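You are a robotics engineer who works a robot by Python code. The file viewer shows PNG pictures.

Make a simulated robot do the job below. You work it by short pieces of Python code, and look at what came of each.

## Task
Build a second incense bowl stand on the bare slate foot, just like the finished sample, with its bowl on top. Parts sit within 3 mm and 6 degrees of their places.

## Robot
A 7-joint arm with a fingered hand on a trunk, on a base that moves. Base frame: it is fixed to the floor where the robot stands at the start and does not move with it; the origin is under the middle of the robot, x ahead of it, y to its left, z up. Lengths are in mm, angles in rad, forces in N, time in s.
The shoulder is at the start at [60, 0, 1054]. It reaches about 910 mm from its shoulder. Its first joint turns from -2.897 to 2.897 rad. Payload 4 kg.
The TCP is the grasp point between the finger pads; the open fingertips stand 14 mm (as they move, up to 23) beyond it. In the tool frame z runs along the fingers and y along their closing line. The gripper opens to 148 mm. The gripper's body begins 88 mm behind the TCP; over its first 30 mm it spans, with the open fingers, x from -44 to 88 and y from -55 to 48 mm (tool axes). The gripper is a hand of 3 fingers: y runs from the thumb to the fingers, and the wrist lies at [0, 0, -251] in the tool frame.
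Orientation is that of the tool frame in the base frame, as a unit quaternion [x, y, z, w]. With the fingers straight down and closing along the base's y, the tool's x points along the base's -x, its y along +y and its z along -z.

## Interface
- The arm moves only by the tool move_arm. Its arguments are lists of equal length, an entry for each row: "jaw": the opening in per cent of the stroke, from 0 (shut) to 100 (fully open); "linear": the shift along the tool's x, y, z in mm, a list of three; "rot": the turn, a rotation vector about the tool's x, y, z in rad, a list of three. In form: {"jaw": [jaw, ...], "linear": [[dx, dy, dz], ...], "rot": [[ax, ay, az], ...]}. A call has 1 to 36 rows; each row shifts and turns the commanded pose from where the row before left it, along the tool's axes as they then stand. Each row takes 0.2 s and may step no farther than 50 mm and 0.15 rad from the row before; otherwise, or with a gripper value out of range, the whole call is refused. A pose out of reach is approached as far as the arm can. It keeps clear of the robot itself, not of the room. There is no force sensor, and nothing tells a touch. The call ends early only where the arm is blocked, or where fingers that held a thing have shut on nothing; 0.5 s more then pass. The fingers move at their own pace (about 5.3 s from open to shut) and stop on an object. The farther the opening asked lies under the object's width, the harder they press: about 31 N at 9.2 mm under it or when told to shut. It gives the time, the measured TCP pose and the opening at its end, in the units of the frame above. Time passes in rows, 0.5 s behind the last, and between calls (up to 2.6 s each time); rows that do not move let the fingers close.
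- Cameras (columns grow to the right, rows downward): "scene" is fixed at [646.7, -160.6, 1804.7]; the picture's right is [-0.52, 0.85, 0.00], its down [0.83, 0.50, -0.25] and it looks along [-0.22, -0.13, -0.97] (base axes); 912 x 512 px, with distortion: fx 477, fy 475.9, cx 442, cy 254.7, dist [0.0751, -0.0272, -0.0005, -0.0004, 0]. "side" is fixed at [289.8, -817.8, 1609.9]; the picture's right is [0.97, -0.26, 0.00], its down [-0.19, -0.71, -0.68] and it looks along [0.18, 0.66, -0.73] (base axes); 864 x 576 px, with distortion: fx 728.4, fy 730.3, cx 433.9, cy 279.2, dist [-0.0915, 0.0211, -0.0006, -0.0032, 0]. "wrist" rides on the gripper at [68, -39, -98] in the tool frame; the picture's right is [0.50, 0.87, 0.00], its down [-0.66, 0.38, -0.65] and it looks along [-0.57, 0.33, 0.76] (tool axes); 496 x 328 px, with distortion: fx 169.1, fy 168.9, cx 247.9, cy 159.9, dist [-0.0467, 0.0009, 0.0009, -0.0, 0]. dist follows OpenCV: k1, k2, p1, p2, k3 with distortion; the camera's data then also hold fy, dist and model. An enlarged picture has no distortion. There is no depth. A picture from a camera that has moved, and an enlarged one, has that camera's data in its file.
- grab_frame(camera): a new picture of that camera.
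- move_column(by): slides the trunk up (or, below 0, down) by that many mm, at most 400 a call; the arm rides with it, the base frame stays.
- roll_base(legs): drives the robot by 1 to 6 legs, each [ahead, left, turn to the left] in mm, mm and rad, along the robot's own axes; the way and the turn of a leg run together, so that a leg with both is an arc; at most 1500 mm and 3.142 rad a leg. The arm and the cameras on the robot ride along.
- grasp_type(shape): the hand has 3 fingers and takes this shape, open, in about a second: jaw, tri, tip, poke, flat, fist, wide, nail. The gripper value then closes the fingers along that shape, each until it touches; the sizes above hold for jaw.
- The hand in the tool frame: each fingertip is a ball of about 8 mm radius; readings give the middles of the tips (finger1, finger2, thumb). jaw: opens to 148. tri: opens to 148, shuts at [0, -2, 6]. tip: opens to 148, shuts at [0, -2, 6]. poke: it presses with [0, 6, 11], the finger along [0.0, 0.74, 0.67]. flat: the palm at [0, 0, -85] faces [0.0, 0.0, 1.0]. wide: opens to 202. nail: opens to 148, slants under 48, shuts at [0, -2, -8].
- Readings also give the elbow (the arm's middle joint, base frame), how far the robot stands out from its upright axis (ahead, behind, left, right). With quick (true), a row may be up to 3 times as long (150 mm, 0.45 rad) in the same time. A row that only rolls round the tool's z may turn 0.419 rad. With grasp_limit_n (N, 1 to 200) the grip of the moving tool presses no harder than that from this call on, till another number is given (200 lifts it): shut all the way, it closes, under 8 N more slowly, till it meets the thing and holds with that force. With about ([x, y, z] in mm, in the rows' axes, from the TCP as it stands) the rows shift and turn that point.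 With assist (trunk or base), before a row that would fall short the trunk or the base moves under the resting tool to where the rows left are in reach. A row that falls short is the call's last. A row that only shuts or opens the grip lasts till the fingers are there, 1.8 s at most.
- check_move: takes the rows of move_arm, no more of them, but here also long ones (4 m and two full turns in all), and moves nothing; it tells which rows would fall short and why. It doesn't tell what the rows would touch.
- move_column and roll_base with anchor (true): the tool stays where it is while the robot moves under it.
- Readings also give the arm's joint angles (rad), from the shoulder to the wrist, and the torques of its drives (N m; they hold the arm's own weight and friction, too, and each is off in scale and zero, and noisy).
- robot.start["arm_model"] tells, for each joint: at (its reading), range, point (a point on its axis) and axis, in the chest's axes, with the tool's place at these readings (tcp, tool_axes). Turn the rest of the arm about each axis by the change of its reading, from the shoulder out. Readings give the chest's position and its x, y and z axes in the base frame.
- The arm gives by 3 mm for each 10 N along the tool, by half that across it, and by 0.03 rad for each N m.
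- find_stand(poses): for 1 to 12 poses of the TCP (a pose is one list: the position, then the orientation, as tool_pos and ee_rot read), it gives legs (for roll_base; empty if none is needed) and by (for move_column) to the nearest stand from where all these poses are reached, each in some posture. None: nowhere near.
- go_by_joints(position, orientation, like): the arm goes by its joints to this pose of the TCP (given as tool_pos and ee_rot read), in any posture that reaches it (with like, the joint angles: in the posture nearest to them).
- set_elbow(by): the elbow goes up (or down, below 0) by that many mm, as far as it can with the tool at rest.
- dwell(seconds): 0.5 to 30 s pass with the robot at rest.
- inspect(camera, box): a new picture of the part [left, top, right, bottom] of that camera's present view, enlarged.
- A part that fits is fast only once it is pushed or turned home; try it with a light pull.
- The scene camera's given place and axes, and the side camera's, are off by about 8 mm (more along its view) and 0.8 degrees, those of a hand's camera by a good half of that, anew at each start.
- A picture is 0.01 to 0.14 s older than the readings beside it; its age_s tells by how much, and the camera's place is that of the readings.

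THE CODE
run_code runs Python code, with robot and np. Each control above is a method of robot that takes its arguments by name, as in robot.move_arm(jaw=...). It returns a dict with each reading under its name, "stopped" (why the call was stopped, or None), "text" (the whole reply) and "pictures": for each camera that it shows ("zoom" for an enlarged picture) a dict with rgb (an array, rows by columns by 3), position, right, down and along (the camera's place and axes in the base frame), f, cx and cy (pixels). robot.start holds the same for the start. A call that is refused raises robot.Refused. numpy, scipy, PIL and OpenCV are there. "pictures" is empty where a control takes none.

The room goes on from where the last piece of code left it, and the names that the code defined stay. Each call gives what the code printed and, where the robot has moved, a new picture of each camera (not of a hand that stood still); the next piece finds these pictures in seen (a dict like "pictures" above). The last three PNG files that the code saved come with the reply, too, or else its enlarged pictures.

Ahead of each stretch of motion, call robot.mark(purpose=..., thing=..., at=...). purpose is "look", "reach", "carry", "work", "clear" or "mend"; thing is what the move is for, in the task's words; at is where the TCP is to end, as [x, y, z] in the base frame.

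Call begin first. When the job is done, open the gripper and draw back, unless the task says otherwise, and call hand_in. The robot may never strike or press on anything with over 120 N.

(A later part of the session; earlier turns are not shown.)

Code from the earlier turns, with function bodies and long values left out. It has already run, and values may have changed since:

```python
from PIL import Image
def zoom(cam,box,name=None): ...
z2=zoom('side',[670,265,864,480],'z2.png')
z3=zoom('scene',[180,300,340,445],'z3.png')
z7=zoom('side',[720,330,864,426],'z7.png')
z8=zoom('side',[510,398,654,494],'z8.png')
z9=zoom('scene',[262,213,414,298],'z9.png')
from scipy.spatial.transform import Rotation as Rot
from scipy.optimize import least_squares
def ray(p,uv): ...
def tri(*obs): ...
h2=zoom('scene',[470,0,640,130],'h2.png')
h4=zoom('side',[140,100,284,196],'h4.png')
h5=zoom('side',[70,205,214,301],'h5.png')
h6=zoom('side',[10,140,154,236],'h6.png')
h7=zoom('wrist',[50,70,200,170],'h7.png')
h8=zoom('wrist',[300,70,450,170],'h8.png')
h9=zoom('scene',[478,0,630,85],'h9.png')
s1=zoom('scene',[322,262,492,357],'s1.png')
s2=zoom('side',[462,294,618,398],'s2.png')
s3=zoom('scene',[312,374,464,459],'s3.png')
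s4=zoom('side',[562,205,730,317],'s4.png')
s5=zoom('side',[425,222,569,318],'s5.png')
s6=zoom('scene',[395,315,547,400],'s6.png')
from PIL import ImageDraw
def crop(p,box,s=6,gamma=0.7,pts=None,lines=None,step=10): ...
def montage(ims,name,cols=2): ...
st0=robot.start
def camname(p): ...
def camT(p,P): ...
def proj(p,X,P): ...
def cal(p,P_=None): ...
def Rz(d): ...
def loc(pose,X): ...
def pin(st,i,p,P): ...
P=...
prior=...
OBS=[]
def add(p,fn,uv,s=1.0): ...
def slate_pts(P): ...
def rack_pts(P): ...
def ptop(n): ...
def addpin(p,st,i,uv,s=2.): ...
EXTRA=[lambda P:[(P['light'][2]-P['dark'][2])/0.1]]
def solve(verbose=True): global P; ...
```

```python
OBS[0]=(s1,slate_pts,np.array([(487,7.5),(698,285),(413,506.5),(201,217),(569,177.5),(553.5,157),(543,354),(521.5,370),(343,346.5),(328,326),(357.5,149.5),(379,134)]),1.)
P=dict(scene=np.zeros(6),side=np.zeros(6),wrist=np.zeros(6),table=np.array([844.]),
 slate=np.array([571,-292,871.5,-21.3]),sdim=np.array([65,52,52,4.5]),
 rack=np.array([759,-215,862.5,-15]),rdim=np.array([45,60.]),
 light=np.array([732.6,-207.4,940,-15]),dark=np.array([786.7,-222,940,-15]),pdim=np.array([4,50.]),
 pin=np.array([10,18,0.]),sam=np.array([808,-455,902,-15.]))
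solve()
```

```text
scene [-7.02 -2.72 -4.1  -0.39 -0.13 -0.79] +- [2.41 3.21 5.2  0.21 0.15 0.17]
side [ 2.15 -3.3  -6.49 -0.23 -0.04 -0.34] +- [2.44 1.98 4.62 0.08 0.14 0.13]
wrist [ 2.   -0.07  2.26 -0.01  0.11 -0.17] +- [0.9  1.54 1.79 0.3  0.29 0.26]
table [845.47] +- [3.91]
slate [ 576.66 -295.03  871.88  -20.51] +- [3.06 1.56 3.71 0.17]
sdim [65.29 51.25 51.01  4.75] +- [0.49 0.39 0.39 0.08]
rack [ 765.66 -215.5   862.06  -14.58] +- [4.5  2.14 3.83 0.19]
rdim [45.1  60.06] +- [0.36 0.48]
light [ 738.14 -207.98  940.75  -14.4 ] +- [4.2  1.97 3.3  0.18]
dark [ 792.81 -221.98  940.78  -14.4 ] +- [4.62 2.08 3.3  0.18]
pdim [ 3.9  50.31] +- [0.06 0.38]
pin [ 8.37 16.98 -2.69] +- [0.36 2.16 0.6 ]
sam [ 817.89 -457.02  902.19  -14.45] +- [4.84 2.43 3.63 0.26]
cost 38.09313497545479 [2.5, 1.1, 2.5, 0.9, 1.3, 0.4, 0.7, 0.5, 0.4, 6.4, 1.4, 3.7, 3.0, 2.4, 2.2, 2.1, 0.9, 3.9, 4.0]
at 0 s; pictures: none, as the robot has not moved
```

```python
def onplane(p,uv,X0,n):
    o,d=ray(cal(p),uv);n=np.array(n,float);return o+d*((np.array(X0)-o)@n)/(d@n)
def tolocal(pose,X): return (np.array(X)-pose[:3])@Rz(pose[3])
for n,pts in (('light',[(384,319),(352,358),(333,491),(374,261),(380,284),(302,173),(268,226),(321,260),(326,285),(300,368)]),('dark',[(598.5,318),(559,357),(537,490),(523,259),(529,287),(560,145),(569,168),(561,138)])):
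    X0=loc(P[n],[-4,0,0])[0];nn=Rz(P[n][3])[:,0]
    for uv in pts: print(n,uv,tolocal(P[n],onplane(s4,uv,X0,nn)))
# slot depth
print('slot bottom',tolocal(P['slate'],onplane(s2,(412,115),loc(P['slate'],[0,51,0])[0],Rz(P['slate'][3])[:,1])))
from scipy.ndimage import map_coordinates,gaussian_filter
def edge_pts(p,uv,nrm,rng=4):
    im=p['rgb'].astype(float);ts=np.arange(-rng,rng+.01,.25);out=[]
    for q,n in zip(uv,nrm):
        c=q+ts[:,None]*n
        if c.min()<1 or c[:,0].max()>im.shape[1]-2 or c[:,1].max()>im.shape[0]-2: out.append([np.nan,np.nan,0]);continue
        v=np.stack([map_coordinates(im[...,k],[c[:,1],c[:,0]],order=1) for k in range(3)],1)
        g=np.linalg.norm(gaussian_filter(v,(2.5,0),order=(1,0),mode='nearest'),axis=1)
        i=g.argmax();out.append([*c[i],g[i]*4])
    return np.array(out)
def circ(c,r,n=72):
    a=np.linspace(0,2*np.pi,n,endpoint=False);return np.array(c)+r*np.c_[np.cos(a),np.sin(a),0*a]
def fitcircle(obs,x0):
    def res(x): return np.concatenate([[np.linalg.norm(onplane(p,q,x[:3],[0,0,1])-x[:3])-x[3] for q in uv] for p,uv in obs])
    S=least_squares(res,x0,loss='soft_l1',f_scale=.2);return S.x,np.median(np.abs(S.fun))
def refine(ps,x,rng=4,thr=4):
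    obs=[]
    for p in ps:
        uv=proj(p,circ(x[:3],x[3]),P);t=np.roll(uv,-1,0)-np.roll(uv,1,0);n=np.c_[t[:,1],-t[:,0]];n/=np.linalg.norm(n,axis=1)[:,None]
        e=edge_pts(p,uv,n,rng);obs.append((p,e[e[:,2]>thr,:2]))
    return obs
CIRC={}
for name,obs,x0 in (('ring_o',[(s5,[(473,255),(811,275),(625,147),(655,390)]),(s6,[(223,287),(474,287),(348,159),(350,416)])],[610,-160,868,41]),
  ('ring_i',[(s5,[(500,255),(784,275),(628,165),(655,369)]),(s6,[(243,287),(454,287),(348,179),(350,395)])],[610,-160,868,35]),
  ('bowl',[(z8,[(153,250),(690,310),(385,42),(455,517)]),(z9,[(297,265),(611,245),(465,103),(445,407)])],[560,-450,900,50]),
  ('sbowl',[(z2,[(532,105),(802,172),(615,42),(715,236)]),(z3,[(219,262),(453,235),(345,131),(328,369)])],[817,-457,1030,50])):
    x,r=fitcircle(obs,np.array(x0,float));o=refine([q[0] for q in obs],x,3);x,r=fitcircle(o,x);CIRC[name]=(o,x);print(name,x,r)
print(fitcircle([(z8,[(248,350),(527,410),(365,263),(420,491)]),(z9,[(399,290),(560,275),(487,206),(470,361)])],np.array([560,-450,850,27.])))
print('sample plate tops',tri((cal(z7),(240,99)),(cal(z3),(459,181))),tri((cal(z7),(558,291)),(cal(z3),(443,324))))
```

```text
light (384, 319) [ -4.   -50.98 -11.24]
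light (352, 358) [ -4.   -38.14 -40.01]
light (333, 491) [ -4.   -52.1  -78.77]
light (374, 261) [ -4.   -33.56  -7.28]
light (380, 284) [ -4.   -41.8   -7.53]
light (302, 173) [ -4.    34.33 -40.72]
light (268, 226) [ -4.    49.83 -77.41]
light (321, 260) [ -4.     2.57 -43.64]
light (326, 285) [ -4.    -6.01 -44.79]
light (300, 368) [ -4.    -4.42 -80.36]
dark (598.5, 318) [ -4.   -50.87 -11.34]
dark (559, 357) [ -4.   -37.48 -40.69]
dark (537, 490) [ -4.   -51.98 -78.91]
dark (523, 259) [ -4.     2.59 -43.61]
dark (529, 287) [ -4.    -6.61 -45.33]
dark (560, 145) [-4.    3.69 -0.84]
dark (569, 168) [-4.   -5.96 -0.15]
dark (561, 138) [-4.    4.49  1.01]
slot bottom [ -3.08  51.   -11.89]
ring_o [ 614.78 -162.41  864.32   40.21] 0.06551095927494188
ring_i [ 614.79 -162.35  864.26   33.88] 0.06965416299557958
bowl [ 560.44 -463.04  895.02   51.36] 0.1309106015632686
sbowl [ 817.51 -457.27 1032.47   51.4 ] 0.137807733480507
(array([ 560.39, -463.34,  851.98,   27.42]), np.float64(0.18378452597722728))
sample plate tops (array([ 772.97, -445.83,  981.47]), array([0.12, 0.12])) (array([ 862.83, -450.06,  890.57]), array([16.51, 16.51]))
at 0 s; pictures: none, as the robot has not moved
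```

```python
def Rtool(th):
    a=np.radians(th);y=np.array([np.cos(a),np.sin(a),0]);z=np.array([0,0,-1.]);return np.c_[np.cross(y,z),y,z]
def Q(th): return Rot.from_matrix(Rtool(th)).as_quat().tolist()
poses=[[797,-223,932]+Q(-14.4),[797,-223,1040]+Q(-14.4),[735,-238,932]+Q(-14.4),[580,-296,940]+Q(-20.5),[605,-302,940]+Q(69.5),[615,-162,862]+Q(60),[560,-463,885]+Q(60),[577,-295,1040]+Q(60)]
r=robot.find_stand(poses=poses);print(r['text'])
S0=robot.start['pictures']
print('table corner',onplane(s6,(834,179),[0,0,845],[0,0,1]))
for uv in [(195,0),(350,160)]: print('table edge',onplane(S0['scene'],uv,[0,0,845],[0,0,1]))
print('red button',tri((cal(S0['scene']),(608,273)),(cal(S0['side']),(225,408))))
for z in (600,700,750):
    print(z,'massage',[onplane(S0['scene'],uv,[0,0,z],[0,0,1])[:2] for uv in [(665,277),(545,395),(530,440),(575,510)]],[onplane(S0['side'],uv,[0,0,z],[0,0,1])[:2] for uv in [(260,250),(430,248),(508,215),(490,50)]])
for z in (850,900):
    print(z,'disc',[onplane(S0['scene'],uv,[0,0,z],[0,0,1])[:2] for uv in [(650,68),(605,130),(590,190),(610,245),(670,268),(740,230),(785,160)]],[onplane(S0['side'],uv,[0,0,z],[0,0,1])[:2] for uv in [(180,175),(240,205),(255,250),(220,315),(100,368)]])
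a=zoom('scene',[470,0,912,340],'a1.png');a=zoom('side',[0,150,460,576],'a2.png')
```

```text
legs: [[225.0, -150.0, 0.0]]
by: 100.0
table corner [499.4  -44.55 845.  ]
table edge [  227.91 -1108.48   845.  ]
table edge [ 366.57 -580.59  845.  ]
red button (array([ 80.85, 118.2 , 277.9 ]), array([1.96, 1.96]))
600 massage [array([134.94, 183.16]), array([552.07,  67.2 ]), array([659.63,  85.86]), array([732.92, 242.01])] [array([223.38, 246.41]), array([549.4 , 166.53]), array([730.21, 219.07]), array([898.96, 858.02])]
700 massage [array([177.45, 154.17]), array([560.09,  47.8 ]), array([658.75,  64.92]), array([725.98, 208.16])] [array([230.06, 141.51]), array([524.02,  69.49]), array([687.05, 116.86]), array([839.21, 692.98])]
750 massage [array([198.7 , 139.68]), array([564.09,  38.1 ]), array([658.31,  54.45]), array([722.51, 191.23])] [array([233.41,  89.06]), array([511.33,  20.96]), array([665.47,  65.75]), array([809.33, 610.46])]
850 disc [array([-175.63, -130.76]), array([  11.77, -143.81]), array([ 152.97, -104.83]), array([239.2 , -12.86]), array([218.94, 110.95]), array([ 71.49, 194.5 ]), array([-120.3 ,  208.69])] [array([127.54, 195.67]), array([219.11,  93.65]), array([232.84, -13.92]), array([ 173.86, -128.51]), array([  14.29, -180.14])]
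900 disc [array([-132.65, -132.67]), array([  44.98, -145.04]), array([ 178.82, -108.09]), array([260.56, -20.92]), array([241.36,  96.44]), array([101.59, 175.64]), array([-80.21, 189.08])] [array([138.22, 129.44]), array([223.82,  34.06]), array([236.66, -66.5 ]), array([ 181.52, -173.61]), array([  32.36, -221.87])]
at 0 s; pictures: scene, wrist, side, a1.png, a2.png
```

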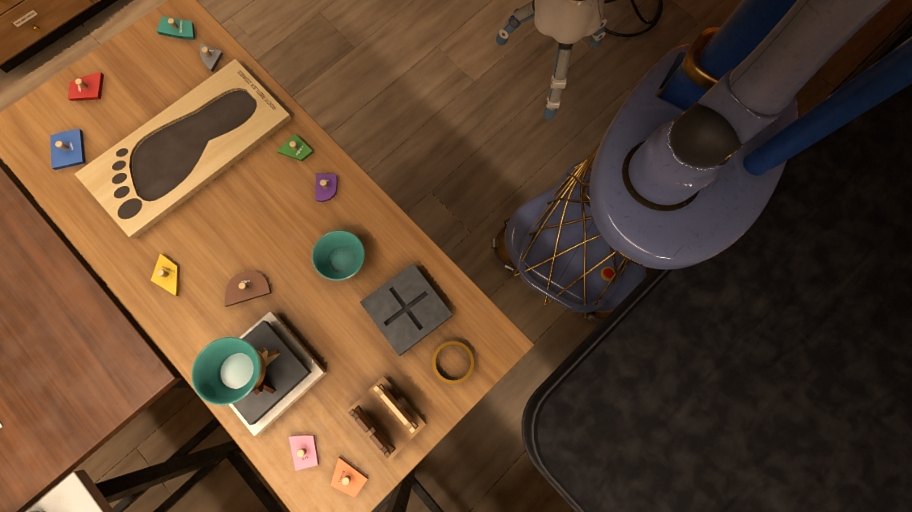

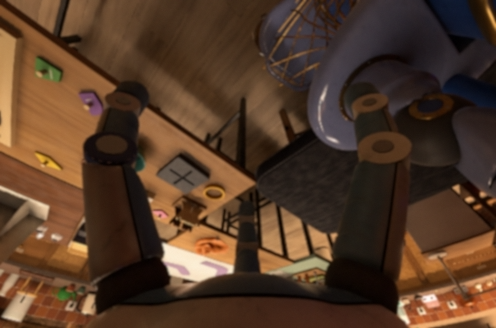

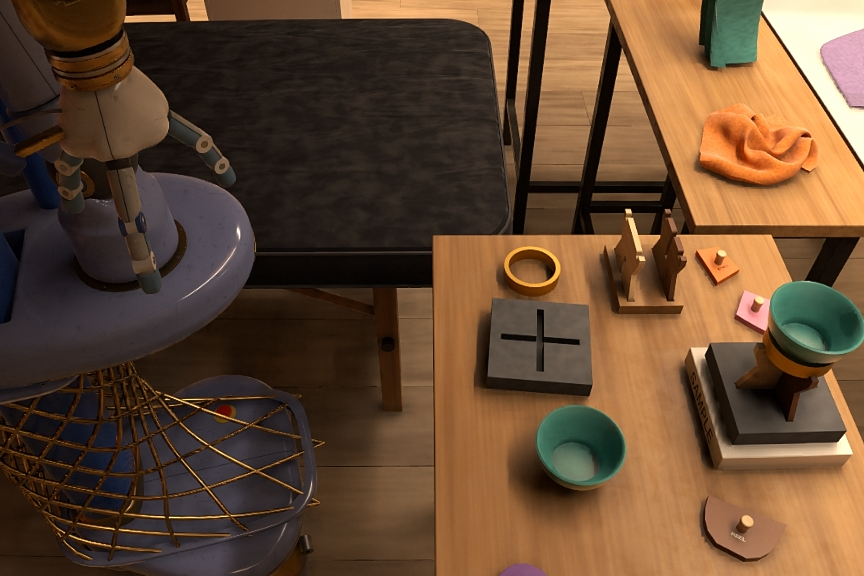

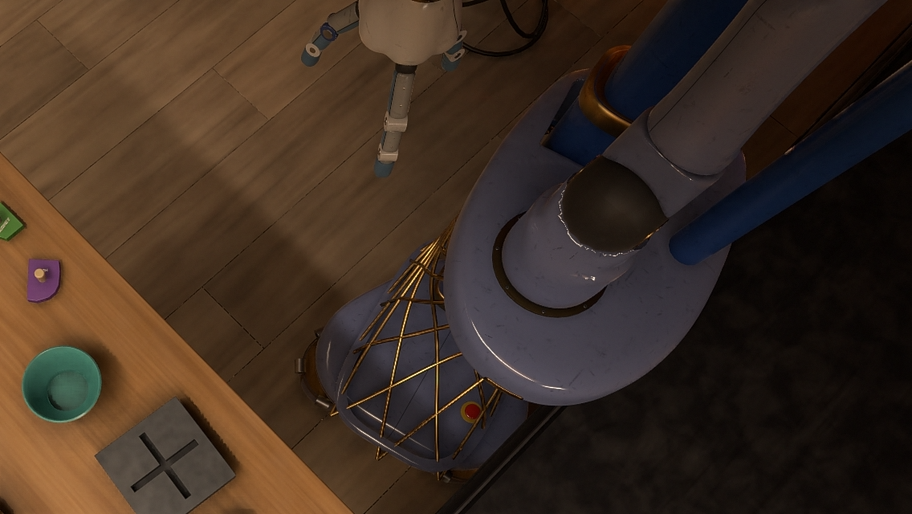

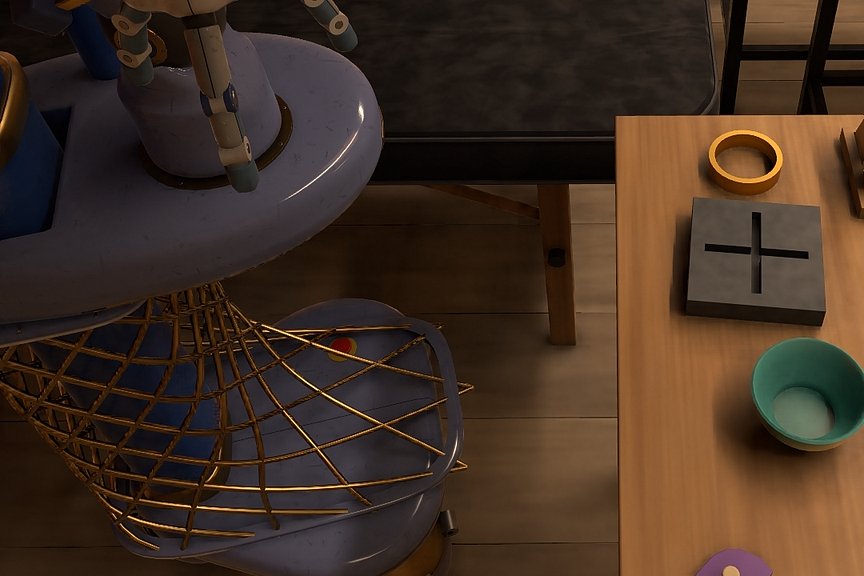

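```python
def show(r):
    print({k:r[k] for k in ('stopped','clock','tool_pos','ee_rot','gripper_width','fingertips','joint angles','joint torques','robot x, y, heading','chest position') if k in r})
robot.mark(purpose='reach',thing='dark plate of the stand',at=[336,-447,1172])
r=robot.roll_base(legs=[[170,-170,0]]);show(r);st1=r
```

```text
{'stopped': None, 'clock': 2.0, 'tool_pos': [334.3, -450.6, 1173.3], 'ee_rot': [-0.001, 1.0, 0.0, 0.0], 'gripper_width': 147.7, 'fingertips': [[70.6, 40.2, 5.8], [-71.5, 41.5, 6.3], [-0.3, -81.8, 5.6]], 'joint angles': [0.337, -0.262, -0.681, 1.772, -0.164, 1.574, -2.573], 'joint torques': [0.0, -1.7, 1.48, -6.2, 0.06, 0.05, -0.04], 'robot x, y, heading': [165.9, -174.6, 0.003], 'chest position': [168.2, -173.5, 1053.5]}
at 2 s; pictures: scene, wrist, side
```

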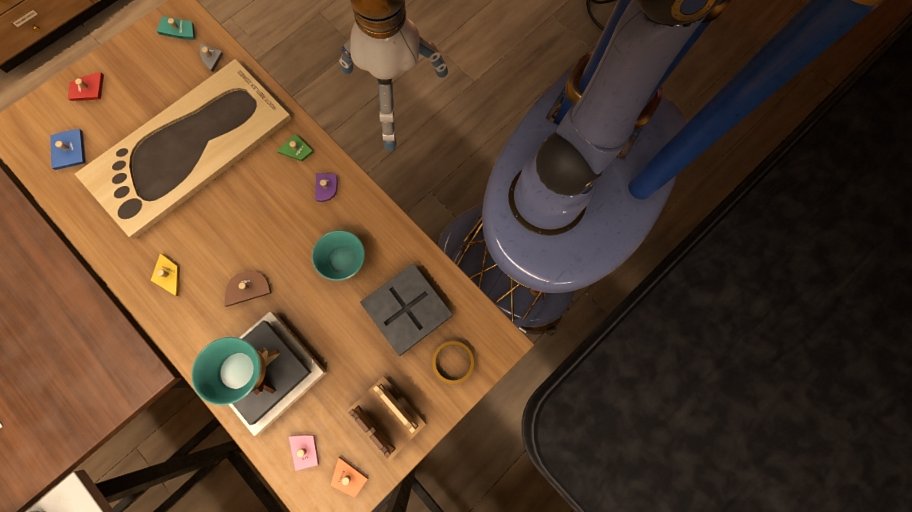

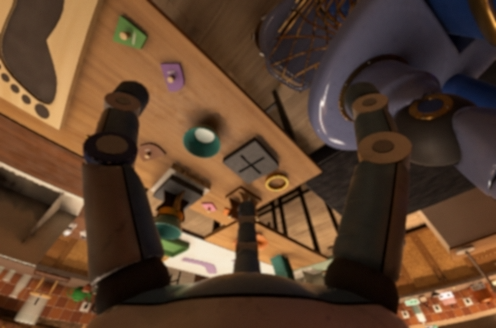

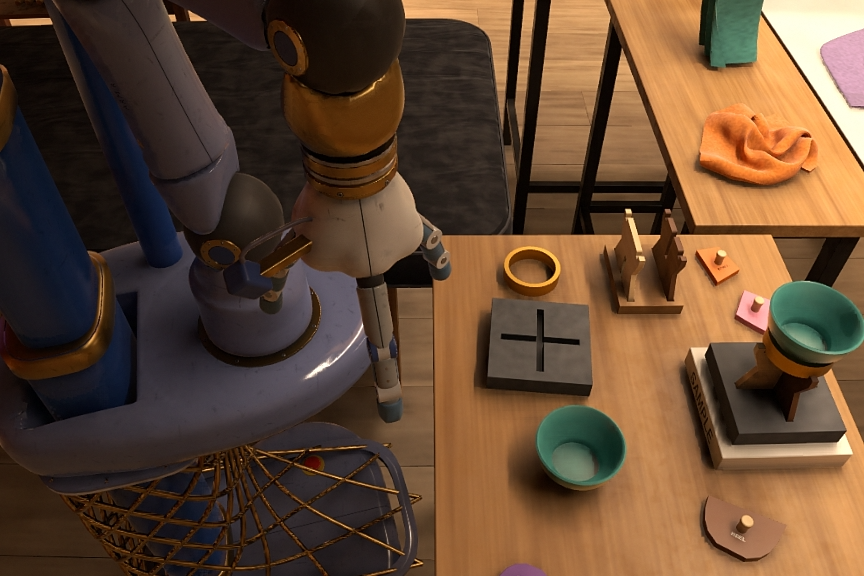

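```python
FULL={c:robot.start['pictures'][c] for c in ('scene','side')}
SIZE={'scene':(912,512),'side':(864,576),'wrist':(496,328)}
def zoomat(cam,X,mag=6,name=None):
    p=FULL[cam] if cam!='wrist' else robot.grab_frame(camera='wrist')['pictures']['wrist']
    u,v=proj(p,np.array(X,float),P)[0];W,H=SIZE[cam];w,h=W/mag,H/mag
    l=int(np.clip(u-w/2,0,W-w));t=int(np.clip(v-h/2,0,H-h))
    return zoom(cam,[l,t,int(l+w),int(t+h)],name)
def pinviews(st,name='pins.png'):
    out={};ims=[]
    for cam in ('scene','side'):
        for i in range(3):
            X=pin(st,i,FULL[cam],P);z=zoomat(cam,X);q=proj(z,X,P)[0];out[cam,i]=z
            tip=np.array(st['tool_pos'])+Rot.from_quat(st['ee_rot']).apply(st['fingertips'][i])
            u,v=q.astype(int);ims.append(crop(z,(u-55,v-35,u+55,v+105),3,pts=[q,proj(z,tip,P)[0]],step=20));print(cam,i,q)
    montage(ims,name,3);return out
pv1=pinviews(st1)
w1=zoomat('wrist',P['slate'][:3],5,'w1.png');print(w1['position'],proj(w1,slate_pts(P),P))
```

```text
scene 0 [461.37 257.14]
scene 1 [455.26 257.48]
scene 2 [455.98 259.79]
side 0 [438.9  290.82]
side 1 [435.7 288.1]
side 2 [433.23 291.05]
[ 266.  -491.1 1270.8] [[270.05  47.13]
 [392.63 175.53]
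 [237.32 259.59]
 [107.91 154.61]
 [321.07 131.13]
 [312.12 122.03]
 [304.58 205.05]
 [293.25 211.31]
 [196.66 204.73]
 [187.31 196.95]
 [194.26 121.64]
 [205.98 114.06]]
at 2 s; pictures: pins.png, w1.png
```

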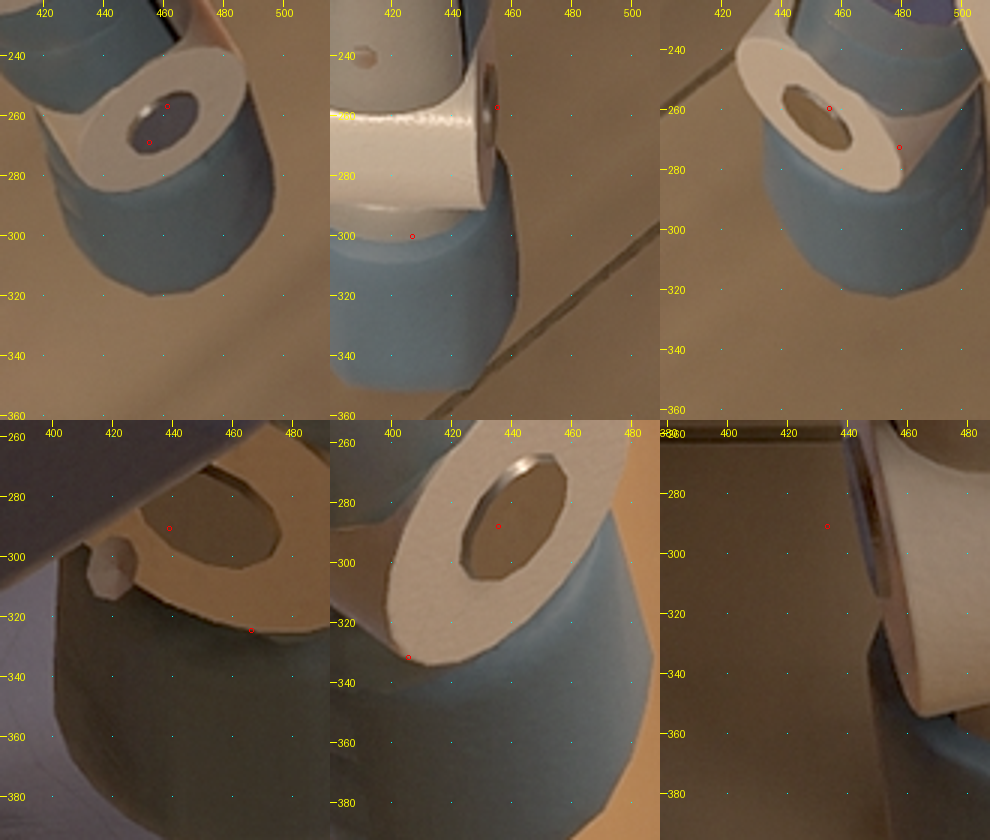

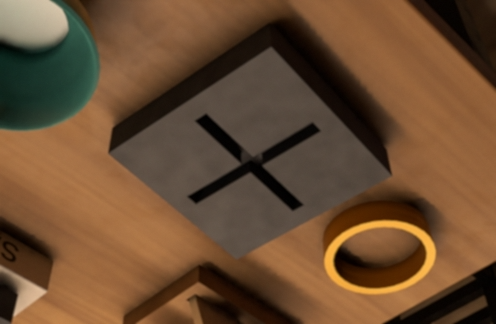

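```python
Rw0=Rot.from_quat(st0['ee_rot']).as_matrix().T@np.array([h7['right'],h7['down'],h7['along']]).T
U,_,Vt=np.linalg.svd(Rw0);Rw0=U@Vt;tw0=np.array([68,-39.3,-97.7]);print(Rw0)
STN={}
def station(key,st,sp=0.8,sr=0.15):
    STN[key]=st;st['key']=key;P['T'+key]=np.zeros(6);prior['T'+key]=(np.zeros(6),np.array([sp]*3+[sr]*3))
def toolT(key,P):
    st=STN[key];d=P['T'+key]
    return np.array(st['tool_pos'])+d[:3],Rot.from_rotvec(np.radians(d[3:])).as_matrix()@Rot.from_quat(st['ee_rot']).as_matrix()
def camT(p,P):
    n=camname(p);c=P[n]
    if n=='wrist':
        T,R=toolT(p.get('key',CUR),P);R0=R@Rw0;o=T+R@tw0
    else:
        if '_R' not in p:
            U,_,Vt=np.linalg.svd(np.array([p['right'],p['down'],p['along']],float).T);p['_R']=U@Vt
        R0=p['_R'];o=np.array(p['position'],float)
    return o+R0@c[:3], R0@Rot.from_rotvec(np.radians(c[3:])).as_matrix()
def zoom(cam,box,name=None):
    p=robot.inspect(camera=cam,box=box)['pictures']['zoom'];p['key']=CUR
    if name: Image.fromarray(p['rgb']).save(name)
    return p
def pin(st,i,p,P):
    T,R=toolT(st['key'],P)
    a=np.radians([30,150,270][i]);er=np.array([np.cos(a),np.sin(a),0]);el=np.array([-er[1],er[0],0])
    t=np.array(st['fingertips'][i]);s=np.sign((np.array(p['position'])-(T+R@t))@(R@el))
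    w,h,dr=P['pin'] if st['gripper_width']>100 else P['pin2']
    return T+R@(t+s*w*el+dr*er-[0,0,h])
P['pin2']=np.array([8.4,17,0.]);prior['pin2']=(np.array([8.4,17,0.]),np.array([3,3,5.]));prior['pin']=(np.array([10,18,0.]),np.array([3,4,5.]))
EXTRA.append(lambda P:[(P['pin'][0]-P['pin2'][0])/.05,(np.hypot(*P['pin'][1:])-np.hypot(*P['pin2'][1:]))/.1])
station('0',st0);station('1',st1);CUR='1';h7['key']=h8['key']='0';w1['key']='1'
for k,uv in {('scene',0):(460,262.5),('scene',1):(452.5,257.5),('scene',2):(452,263),('side',0):(452.5,287),('side',1):(441,285.5),('side',2):(445,279)}.items(): addpin(pv1[k],st1,k[1],uv,2 if k[0]=='scene' else 3)
add(w1,slate_pts,[(271,45),(392,174),(238,258),(108,153),(321,129),(312,120),(304,204),(293,210),(197,204),(187,196),(194,120),(206,112)],1.5)
solve()
cmdT=np.array(st1['tool_pos'],float);cmdR=Rtool(90)
def rows_to(wps,T=None,R=None,step=40,astep=0.13):
    """wps: (pos,R,jaw[,step]); straight pieces"""
    T=cmdT.copy() if T is None else T;R=cmdR.copy() if R is None else R
    J,L,A=[],[],[]
    for w in wps:
        p,Rn,j=np.array(w[0],float),w[1],w[2];s=w[3] if len(w)>3 else step
        rv=Rot.from_matrix(R.T@Rn).as_rotvec();n=max(1,int(np.ceil(np.linalg.norm(p-T)/s-1e-6)),int(np.ceil(np.linalg.norm(rv)/astep-1e-6)))
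        d=(p-T)/n
        for k in range(n):
            L.append((R.T@d).tolist());A.append((rv/n).tolist());J.append(float(j));R=R@Rot.from_rotvec(rv/n).as_matrix()
        T=p
    return dict(jaw=J,linear=L,rot=A),T,R
Rg=Rtool(P['dark'][3]);g=loc(P['dark'],[4,0,-8])[0]
rows,_,_=rows_to([(g+[-30,0,90],Rg,38),(g,Rg,38),(g+[0,0,105],Rg,38),(P['slate'][:3]+[0,0,170],Rtool(P['slate'][3]),38)])
print(robot.check_move(**rows)['text'])
```

```text
[[ 0.5  -0.66 -0.57]
 [ 0.87  0.38  0.33]
 [-0.   -0.65  0.76]]
scene [-7.43 -4.32 -1.42 -0.4  -0.09 -0.71] +- [1.74 2.65 3.53 0.19 0.12 0.12]
side [ 0.47 -2.98 -4.87 -0.24  0.01 -0.27] +- [1.44 1.64 2.9  0.08 0.11 0.11]
wrist [ 0.1  -1.49  1.75 -0.05  0.27 -0.11] +- [0.79 1.37 1.59 0.15 0.15 0.2 ]
table [845.93] +- [2.91]
slate [ 575.02 -295.61  872.3   -20.59] +- [1.69 1.22 2.78 0.13]
sdim [65.11 51.12 50.87  4.74] +- [0.31 0.26 0.26 0.08]
rack [ 763.62 -216.59  862.46  -14.67] +- [2.57 1.68 2.88 0.16]
rdim [44.98 59.89] +- [0.24 0.33]
light [ 736.18 -209.08  940.99  -14.48] +- [2.36 1.55 2.56 0.15]
dark [ 790.67 -223.12  941.02  -14.49] +- [2.61 1.6  2.57 0.15]
pdim [ 3.89 50.17] +- [0.05 0.25]
pin [ 8.43 17.19 -3.34] +- [0.2  1.89 0.37]
sam [ 815.35 -457.52  902.47  -14.53] +- [2.75 1.51 2.79 0.24]
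pin2 [ 8.43 17.51  0.  ] +- [0.21 1.86 5.  ]
T0 [-0.32 -0.15 -0.28  0.01 -0.   -0.07] +- [0.7  0.7  0.63 0.14 0.14 0.13]
T1 [ 0.29  0.34  0.16 -0.03 -0.02 -0.02] +- [0.68 0.69 0.63 0.13 0.13 0.12]
cost 41.35307834930183 [2.5, 1.1, 2.5, 0.9, 1.3, 0.4, 0.7, 0.5, 0.4, 6.5, 1.4, 2.1, 1.5, 4.2, 2.5, 2.4, 0.4, 3.0, 4.9, 2.3, 1.8, 1.7, 1.2, 2.2, 2.3, 0.9]
every row is in reach
fingertips at the last pose, as now bent (base frame): [[637.0, -243.0, 1036.0], [587.0, -376.0, 1036.0], [497.0, -266.0, 1036.0]]
at 2 s; pictures: scene, wrist, side
```

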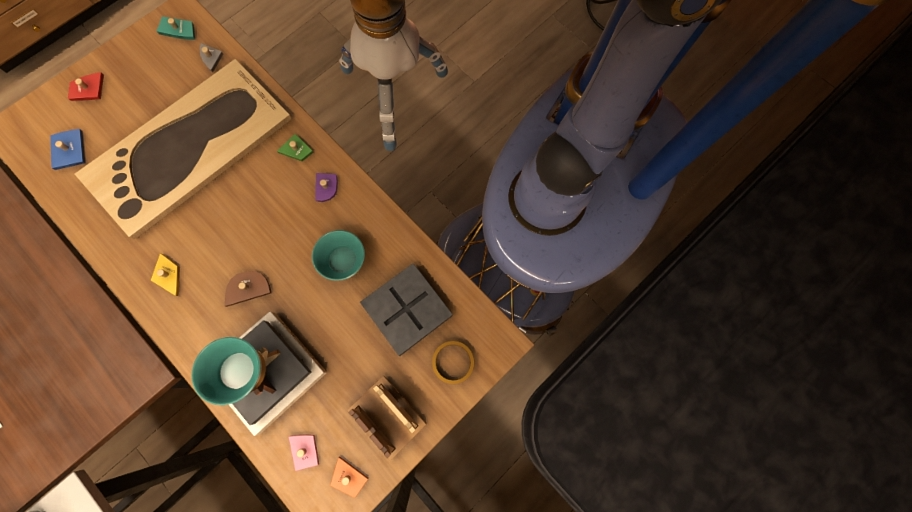

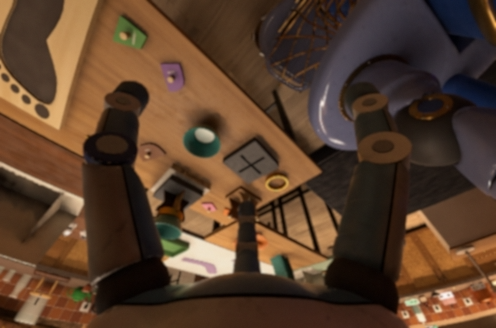

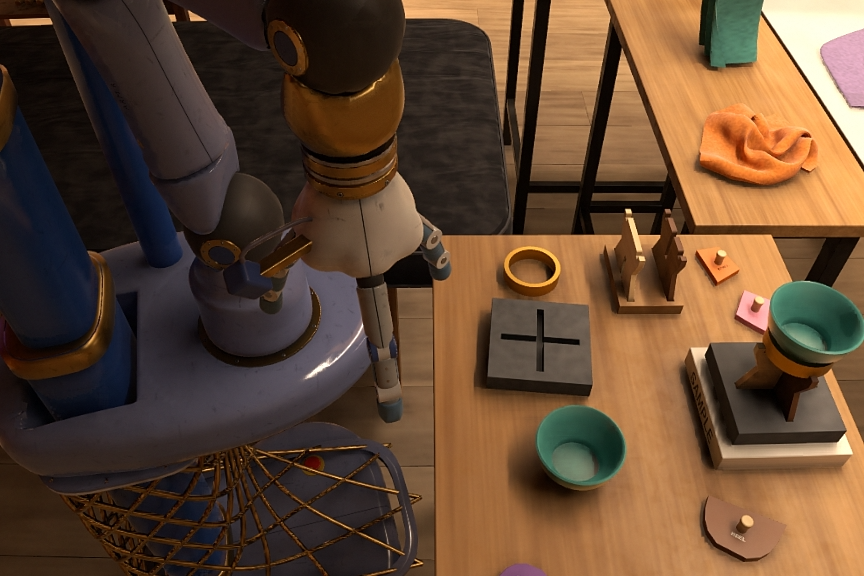

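```python
from math import comb
def curve(ctrl,R0,R1,jaw,n,rspan=(0,1),ease=0.6):
    C=np.array(ctrl,float);m=len(C)-1;t=np.linspace(0,1,400)
    B=sum(comb(m,k)*((1-t)**(m-k)*t**k)[:,None]*C[k] for k in range(m+1))
    s=np.r_[0,np.cumsum(np.linalg.norm(np.diff(B,axis=0),axis=1))];s/=s[-1]
    rv=Rot.from_matrix(R0.T@R1).as_rotvec();out=[]
    for k in range(1,n+1):
        u=k/n;e=u-ease*np.sin(2*np.pi*u)/(2*np.pi)
        a=np.clip((u-rspan[0])/(rspan[1]-rspan[0]),0,1)
        out.append((np.array([np.interp(e,s,B[:,i]) for i in range(3)]),R0@Rot.from_rotvec(rv*a).as_matrix(),jaw,49))
    return out
NS=[1];LOG=[]
def go(wps,**kw):
    global cmdT,cmdR,CUR,st
    rows,T,R=rows_to(wps,astep=0.149)
    r=robot.move_arm(**rows,**kw);cmdT,cmdR=T,R
    NS[0]+=1;CUR=str(NS[0]);station(CUR,r);st=r;LOG.append((CUR,T.copy(),R.copy()))
    show(r);print('station',CUR,'rows',len(rows['jaw']),'cmd',T,'meas-cmd',np.array(r['tool_pos'])-T,'rot err deg',np.degrees(Rot.from_matrix(Rot.from_quat(r['ee_rot']).as_matrix()@R.T).as_rotvec()))
    if r['stopped']: print(r['text'])
    return r
hov=g+[0,0,42]
robot.mark(purpose='reach',thing='dark plate of the stand',at=g.round(1).tolist())
r=go(curve([cmdT,hov+[-60,-25,150],hov+[0,0,90],hov],cmdR,Rg,35,19,rspan=(0,.9)))
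```

```text
{'stopped': None, 'clock': 6.4, 'tool_pos': [793.8, -223.3, 973.9], 'ee_rot': [0.791, 0.612, 0.0, -0.001], 'gripper_width': 50.8, 'fingertips': [[29.0, 16.6, 6.1], [-28.7, 16.4, 5.4], [0.2, -33.9, 6.0]], 'joint angles': [-0.035, 0.728, -0.229, 1.143, 0.159, 1.288, 0.073], 'joint torques': [-0.04, -17.13, -0.4, -6.17, 0.19, 0.12, -0.04], 'robot x, y, heading': [165.5, -174.2, 0.003], 'chest position': [167.5, -173.4, 1053.9]}
station 2 rows 20 cmd [ 794.54 -224.12  975.02] meas-cmd [-0.74  0.82 -1.12] rot err deg [ 0.09  0.07 -0.05]
at 6 s; pictures: scene, wrist, side
```

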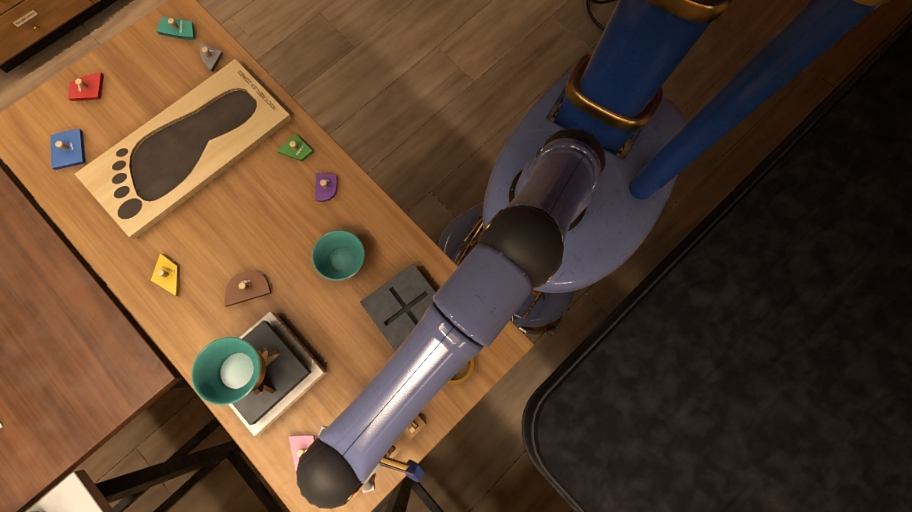

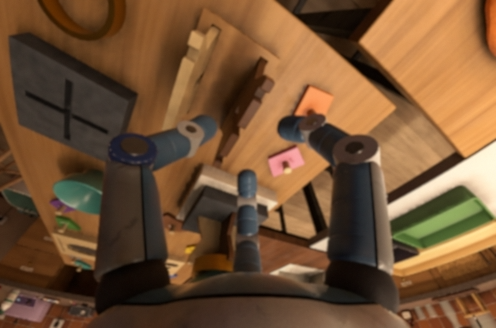

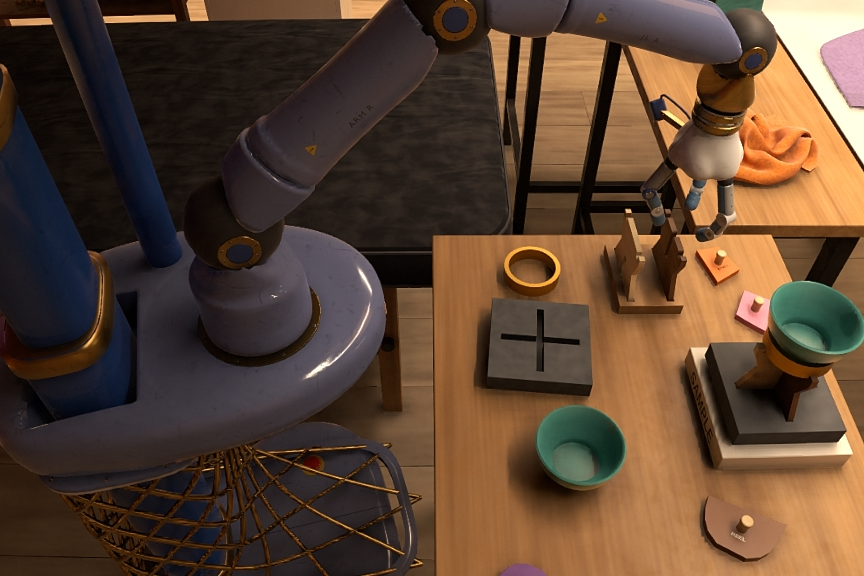

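```python
st2=st
a2=zoomat('side',[785,-223,970],5,'a.png')
b2=zoom('wrist',[150,10,340,170],'b.png')
c2=zoom('wrist',[90,90,240,190],'c.png')
print([proj(a2,pin(st2,i,a2,P),P) for i in range(3)])
T,R=toolT(CUR,P);print(proj(a2,T+np.array(st['fingertips'])@R.T,P))
print(proj(b2,ptop('dark')(P),P),proj(b2,ptop('light')(P),P))
```

```text
[array([[539.59, 184.31]]), array([[540.73, 327.34]]), array([[355.78, 265.76]])]
[[492.08 222.27]
 [545.73 364.42]
 [333.58 292.7 ]]
[[194.62 316.04]
 [207.72 321.23]
 [303.47 141.87]
 [320.39 153.18]] [[ 87.15 273.49]
 [103.5  279.96]
 [155.12  42.84]
 [178.82  58.67]]
at 6 s; pictures: a.png, b.png, c.png
```

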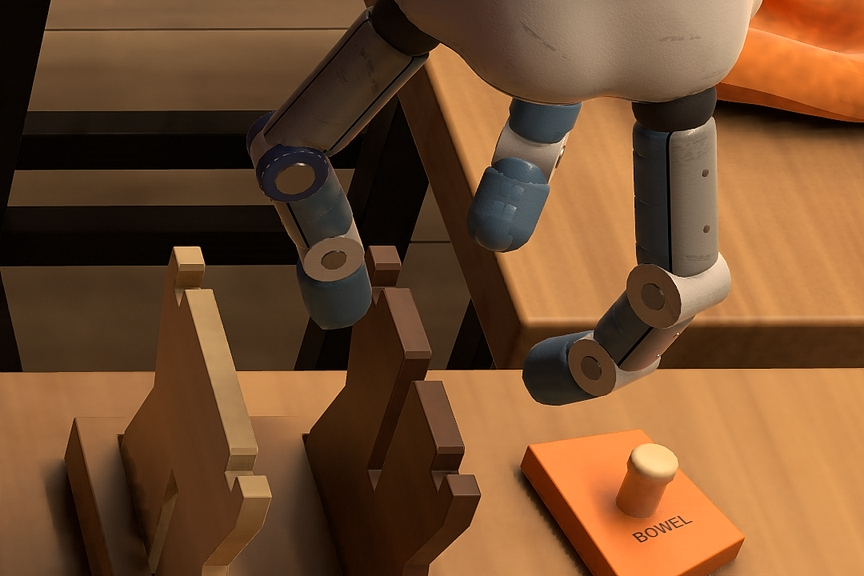

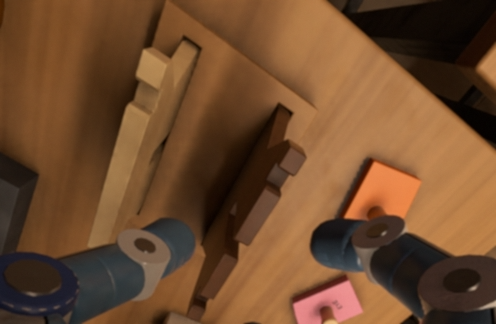

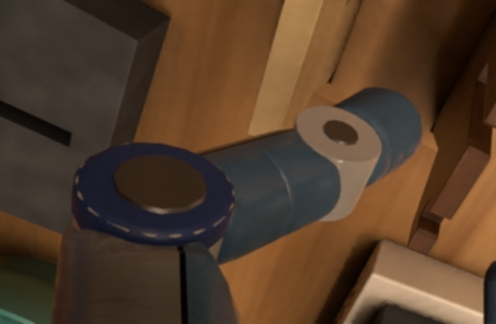

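```python
prior['pin2']=(np.array([8.4,14,11.]),np.array([3,5,8.]))
addpin(a2,st2,2,(334.5,259.5),2);addpin(a2,st2,1,(591,368),2);addpin(a2,st2,0,(562,151),3)
addpin(b2,st2,2,(144,245.5),1.5);addpin(b2,st2,0,(378,231),1.5);addpin(c2,st2,2,(340,132),1.5)
add(b2,lambda P:ptop('dark')(P)[2:],[(290,145),(305.5,156)],1.5)
add(b2,lambda P:ptop('dark')(P)[:2],[(187,315),(200,320)],2)
add(b2,lambda P:ptop('light')(P)[2:],[(143,48),(166,63)],1.5)
add(b2,lambda P:loc(P['rack'],[[-P['rdim'][0],P['rdim'][1],0],[P['rdim'][0],P['rdim'][1],0]]),[(168,1),(316,109)],2.5)
solve()
print('mid pin thumb',(tri((cal(a2),(294,179)),(cal(c2),(160,181)))[0]-toolT('2',P)[0])@toolT('2',P)[1])
montage([crop(b2,(130,0,330,200),4,pts=np.r_[proj(b2,ptop('dark')(P),P),proj(b2,ptop('light')(P),P)],step=20)],'a.png',1)
```

```text
scene [-6.58 -4.81  2.56 -0.19 -0.1  -0.72] +- [1.5  2.44 2.17 0.16 0.11 0.08]
side [-0.17 -5.98 -1.97 -0.34 -0.09 -0.24] +- [1.24 1.55 1.92 0.07 0.09 0.08]
wrist [-3.21 -0.69 -0.77 -0.1   0.61  0.53] +- [0.37 1.38 1.57 0.13 0.12 0.17]
table [850.92] +- [2.2]
slate [ 571.2  -296.53  877.25  -20.59] +- [0.59 0.65 2.13 0.1 ]
sdim [64.54 50.68 50.41  4.7 ] +- [0.13 0.13 0.14 0.07]
rack [ 758.06 -218.15  867.16  -14.65] +- [0.8  0.78 2.21 0.13]
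rdim [44.56 59.39] +- [0.13 0.17]
light [ 731.09 -210.55  944.92  -14.44] +- [0.72 0.7  2.12 0.12]
dark [ 785.05 -224.49  944.94  -14.43] +- [0.78 0.74 2.12 0.12]
pdim [ 3.85 49.69] +- [0.05 0.1 ]
pin [ 8.3  20.57 -3.84] +- [0.18 1.78 0.24]
sam [ 809.57 -456.88  907.02  -14.46] +- [0.94 0.84 2.26 0.22]
pin2 [ 8.29 17.33 11.77] +- [0.19 2.11 0.24]
T0 [-0.12 -0.71 -0.79  0.01  0.01 -0.07] +- [0.65 0.62 0.6  0.14 0.14 0.13]
T1 [-0.69  1.12 -0.43 -0.06 -0.01  0.08] +- [0.56 0.55 0.55 0.12 0.12 0.11]
T2 [ 0.81 -0.3   1.09  0.19  0.17  0.06] +- [0.75 0.7  0.66 0.14 0.14 0.13]
cost 138.21365149298825 [2.7, 1.4, 2.9, 1.0, 1.4, 0.3, 0.5, 0.3, 0.3, 6.6, 1.6, 2.6, 1.0, 3.7, 2.4, 2.0, 0.5, 16.3, 8.3, 2.4, 1.8, 1.2, 1.6, 4.0, 3.0, 1.5, 6.8, 12.0, 9.0, 3.6, 9.4, 5.6, 2.1, 2.2, 1.2, 4.5]
mid pin thumb [  1.28 -61.74 -34.7 ]
at 6 s; pictures: a.png
```

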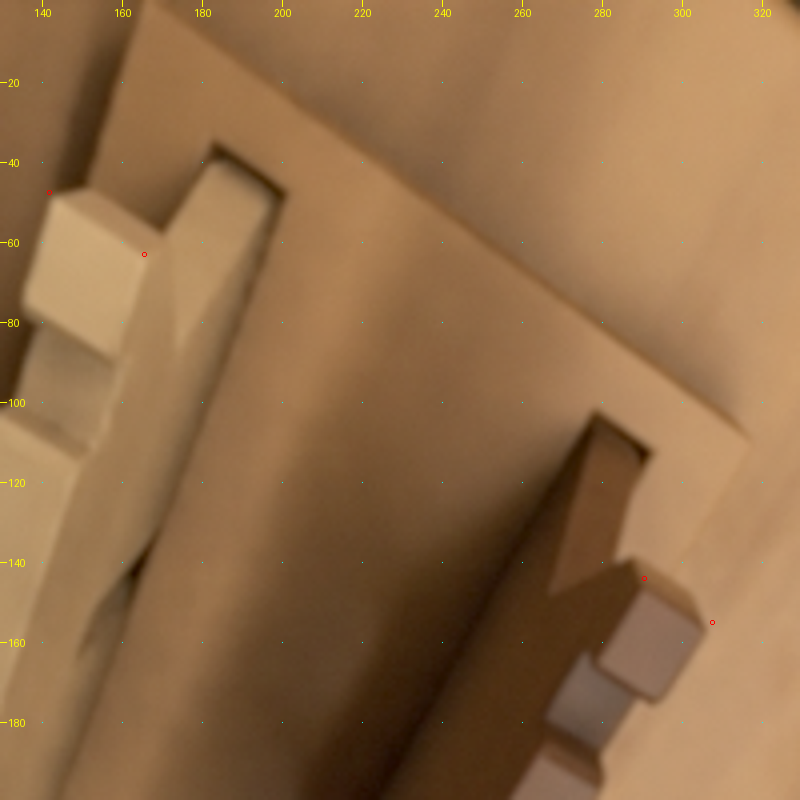

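```python
def pin(st,i,p,P):
    T,R=toolT(st['key'],P)
    a=np.radians([30,150,270][i]);er=np.array([np.cos(a),np.sin(a),0]);el=np.array([-er[1],er[0],0])
    ft=np.array(st['fingertips']);t=er*np.hypot(ft[:,0],ft[:,1]).mean()+[0,0,6];s=np.sign((np.array(p['position'])-(T+R@t))@(R@el))
    w,h,dr=P[('pin' if st['gripper_width']>100 else 'pin2')+('t' if i==2 else '')]
    return T+R@(t+s*w*el+dr*er-[0,0,h])
for k in('pin','pin2'): P[k+'t']=P[k].copy();prior[k+'t']=prior[k]
EXTRA.append(lambda P:[(P['pint'][0]-P['pin2t'][0])/.05,(np.hypot(*P['pint'][1:])-np.hypot(*P['pin2t'][1:]))/.2])
solve()
def ballc(p,X,r):
    o,_=camT(p,P);d=X-o;d/=np.linalg.norm(d);u=np.cross(d,[.3,.1,1]);u/=np.linalg.norm(u);v=np.cross(d,u);a=np.linspace(0,2*np.pi,40)
    return proj(p,X+r*(np.cos(a)[:,None]*u+np.sin(a)[:,None]*v),P)
def tips(key):
    T,R=toolT(key,P);return T+np.array(STN[key]['fingertips'])@R.T
montage([crop(a2,(280,130,680,420),2,lines=[ballc(a2,X,8) for X in tips('2')],step=20),crop(b2,(100,180,400,320),3,lines=[ballc(b2,X,8) for X in tips('2')],step=20)],'a.png',1)
montage([crop(h4,(400,330,620,550),2,lines=[ballc(h4,X,8) for X in tips('0')],step=20),crop(h7,(160,20,380,240),2,lines=[ballc(h7,X,8) for X in tips('0')[2:]],step=20),crop(h8,(100,20,320,240),2,lines=[ballc(h8,X,8) for X in tips('0')[:1]],step=20),crop(h9,(90,170,200,280),4,lines=[ballc(h9,X,8) for X in tips('0')],step=20)],'b.png',2)
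```

```text
scene [-8.36 -6.1   0.77 -0.3  -0.01 -0.62] +- [1.6  2.54 2.   0.17 0.11 0.08]
side [-0.67 -5.   -3.7  -0.29 -0.03 -0.12] +- [1.27 1.4  1.82 0.07 0.09 0.08]
wrist [-0.4   0.48 -0.64 -0.01  0.29 -0.07] +- [0.51 1.15 1.3  0.13 0.13 0.18]
table [849.84] +- [1.83]
slate [ 571.91 -296.8   876.29  -20.71] +- [0.61 0.67 1.76 0.1 ]
sdim [64.71 50.81 50.55  4.71] +- [0.13 0.13 0.14 0.07]
rack [ 759.47 -218.59  866.15  -14.78] +- [0.84 0.81 1.84 0.13]
rdim [44.68 59.57] +- [0.13 0.18]
light [ 732.4  -211.05  944.19  -14.57] +- [0.75 0.72 1.75 0.12]
dark [ 786.51 -225.14  944.2   -14.57] +- [0.82 0.75 1.75 0.12]
pdim [ 3.86 49.86] +- [0.05 0.11]
pin [ 8.37 20.67 -3.91] +- [0.27 1.41 0.29]
sam [ 810.57 -458.19  905.92  -14.63] +- [0.97 0.85 1.93 0.22]
pin2 [ 8.36 14.97 14.83] +- [0.28 1.84 0.41]
T0 [ 0.02 -0.54 -0.69  0.01  0.04 -0.04] +- [0.65 0.62 0.6  0.14 0.14 0.13]
T1 [-0.58  0.65 -0.57 -0.04  0.05  0.01] +- [0.56 0.56 0.55 0.13 0.12 0.11]
T2 [ 0.58  0.08  1.12  0.01 -0.03  0.03] +- [0.75 0.71 0.66 0.14 0.14 0.13]
pint [ 8.4  21.33 -3.46] +- [0.32 1.48 0.38]
pin2t [ 8.4  19.44  9.37] +- [0.32 1.66 0.41]
cost 49.28073320281912 [2.6, 1.3, 2.8, 1.0, 1.4, 0.3, 0.5, 0.3, 0.4, 6.5, 1.4, 1.1, 0.7, 4.1, 1.9, 0.3, 2.2, 4.3, 2.2, 0.4, 0.5, 0.5, 2.7, 1.7, 3.1, 1.2, 1.2, 0.4, 5.6, 0.4, 1.3, 0.2, 1.3, 0.9, 0.4, 2.3]
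at 6 s; pictures: a.png, b.png
```

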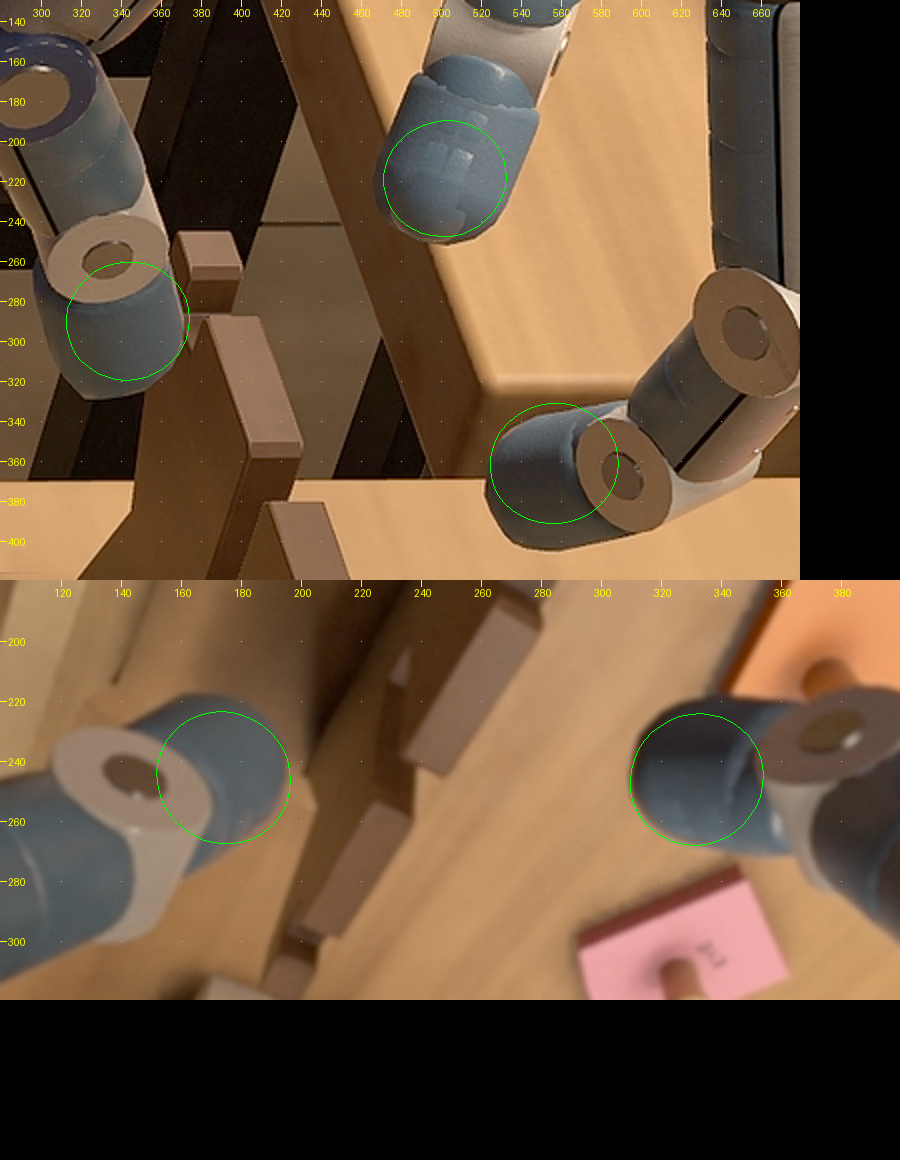

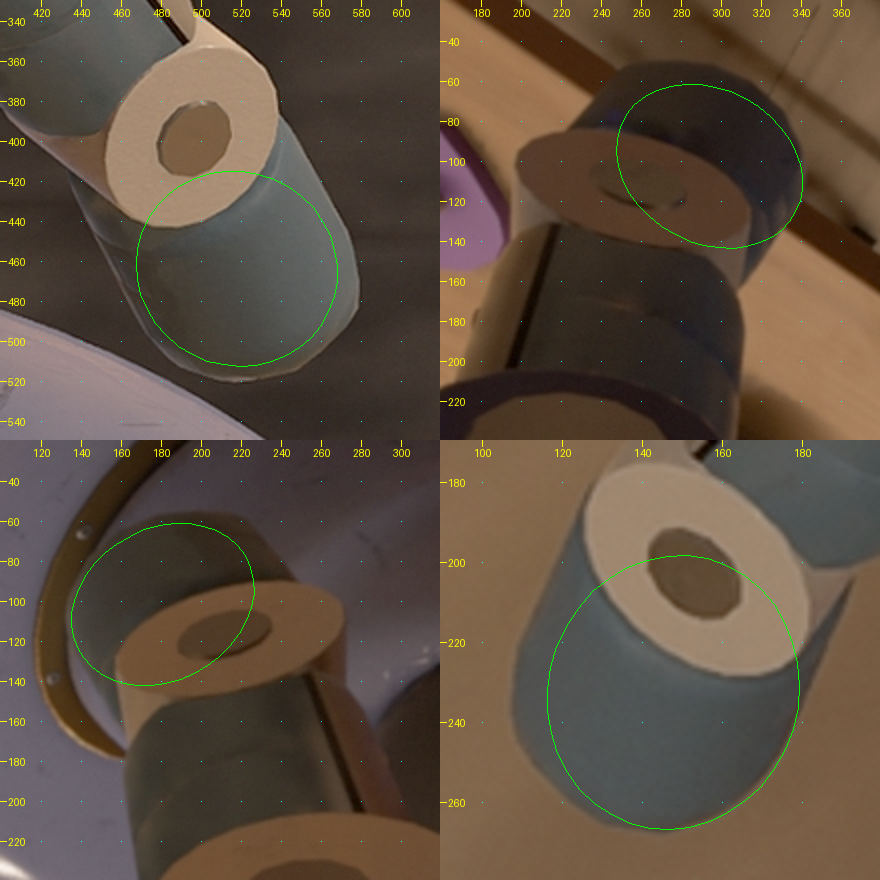

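```python
P['off']=np.zeros(3);prior['off']=(np.zeros(3),np.ones(3)*1.5)
EXTRA.append(lambda P:np.concatenate([np.r_[(toolT(k,P)[0]-T-P['off'])/0.5,np.degrees(Rot.from_matrix(toolT(k,P)[1]@R.T).as_rotvec())/0.2] for k,T,R in LOG]))
solve(False);print(P['off'],P['dark'])
Rg=Rtool(P['dark'][3]);g=loc(P['dark'],[4.6,0,-9])[0]-P['off']
robot.mark(purpose='reach',thing='dark plate of the stand',at=g.round(1).tolist())
r=go([(g+[0,0,27],Rg,30),(g+[0,0,14],Rg,29),(g+[0,0,4],Rg,28),(g,Rg,27),(g,Rg,0),(g,Rg,0)],grasp_limit_n=15)
a3=zoomat('side',P['dark'][:3]+[0,0,-20],5,'a.png');b3=zoom('wrist',[180,45,320,175],'b.png')
```

```text
[-0.13  0.67  0.01] [ 786.52 -225.3   944.21  -14.58]
{'stopped': None, 'clock': 9.4, 'tool_pos': [790.7, -226.8, 933.6], 'ee_rot': [0.79, 0.613, 0.0, -0.001], 'gripper_width': 8.2, 'fingertips': [[4.8, 4.2, 5.3], [-6.4, 4.8, 4.6], [-0.5, -13.3, 4.6]], 'joint angles': [-0.031, 0.75, -0.222, 1.232, 0.164, 1.178, 0.058], 'joint torques': [-0.07, -16.94, -0.78, -6.17, 0.09, 0.04, 0.0], 'robot x, y, heading': [165.5, -174.2, 0.003], 'chest position': [167.5, -173.4, 1053.9]}
station 3 rows 6 cmd [ 791.1  -227.13  935.2 ] meas-cmd [-0.4   0.33 -1.6 ] rot err deg [0.09 0.07 0.2 ]
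at 9 s; pictures: scene, wrist, side, a.png, b.png
```

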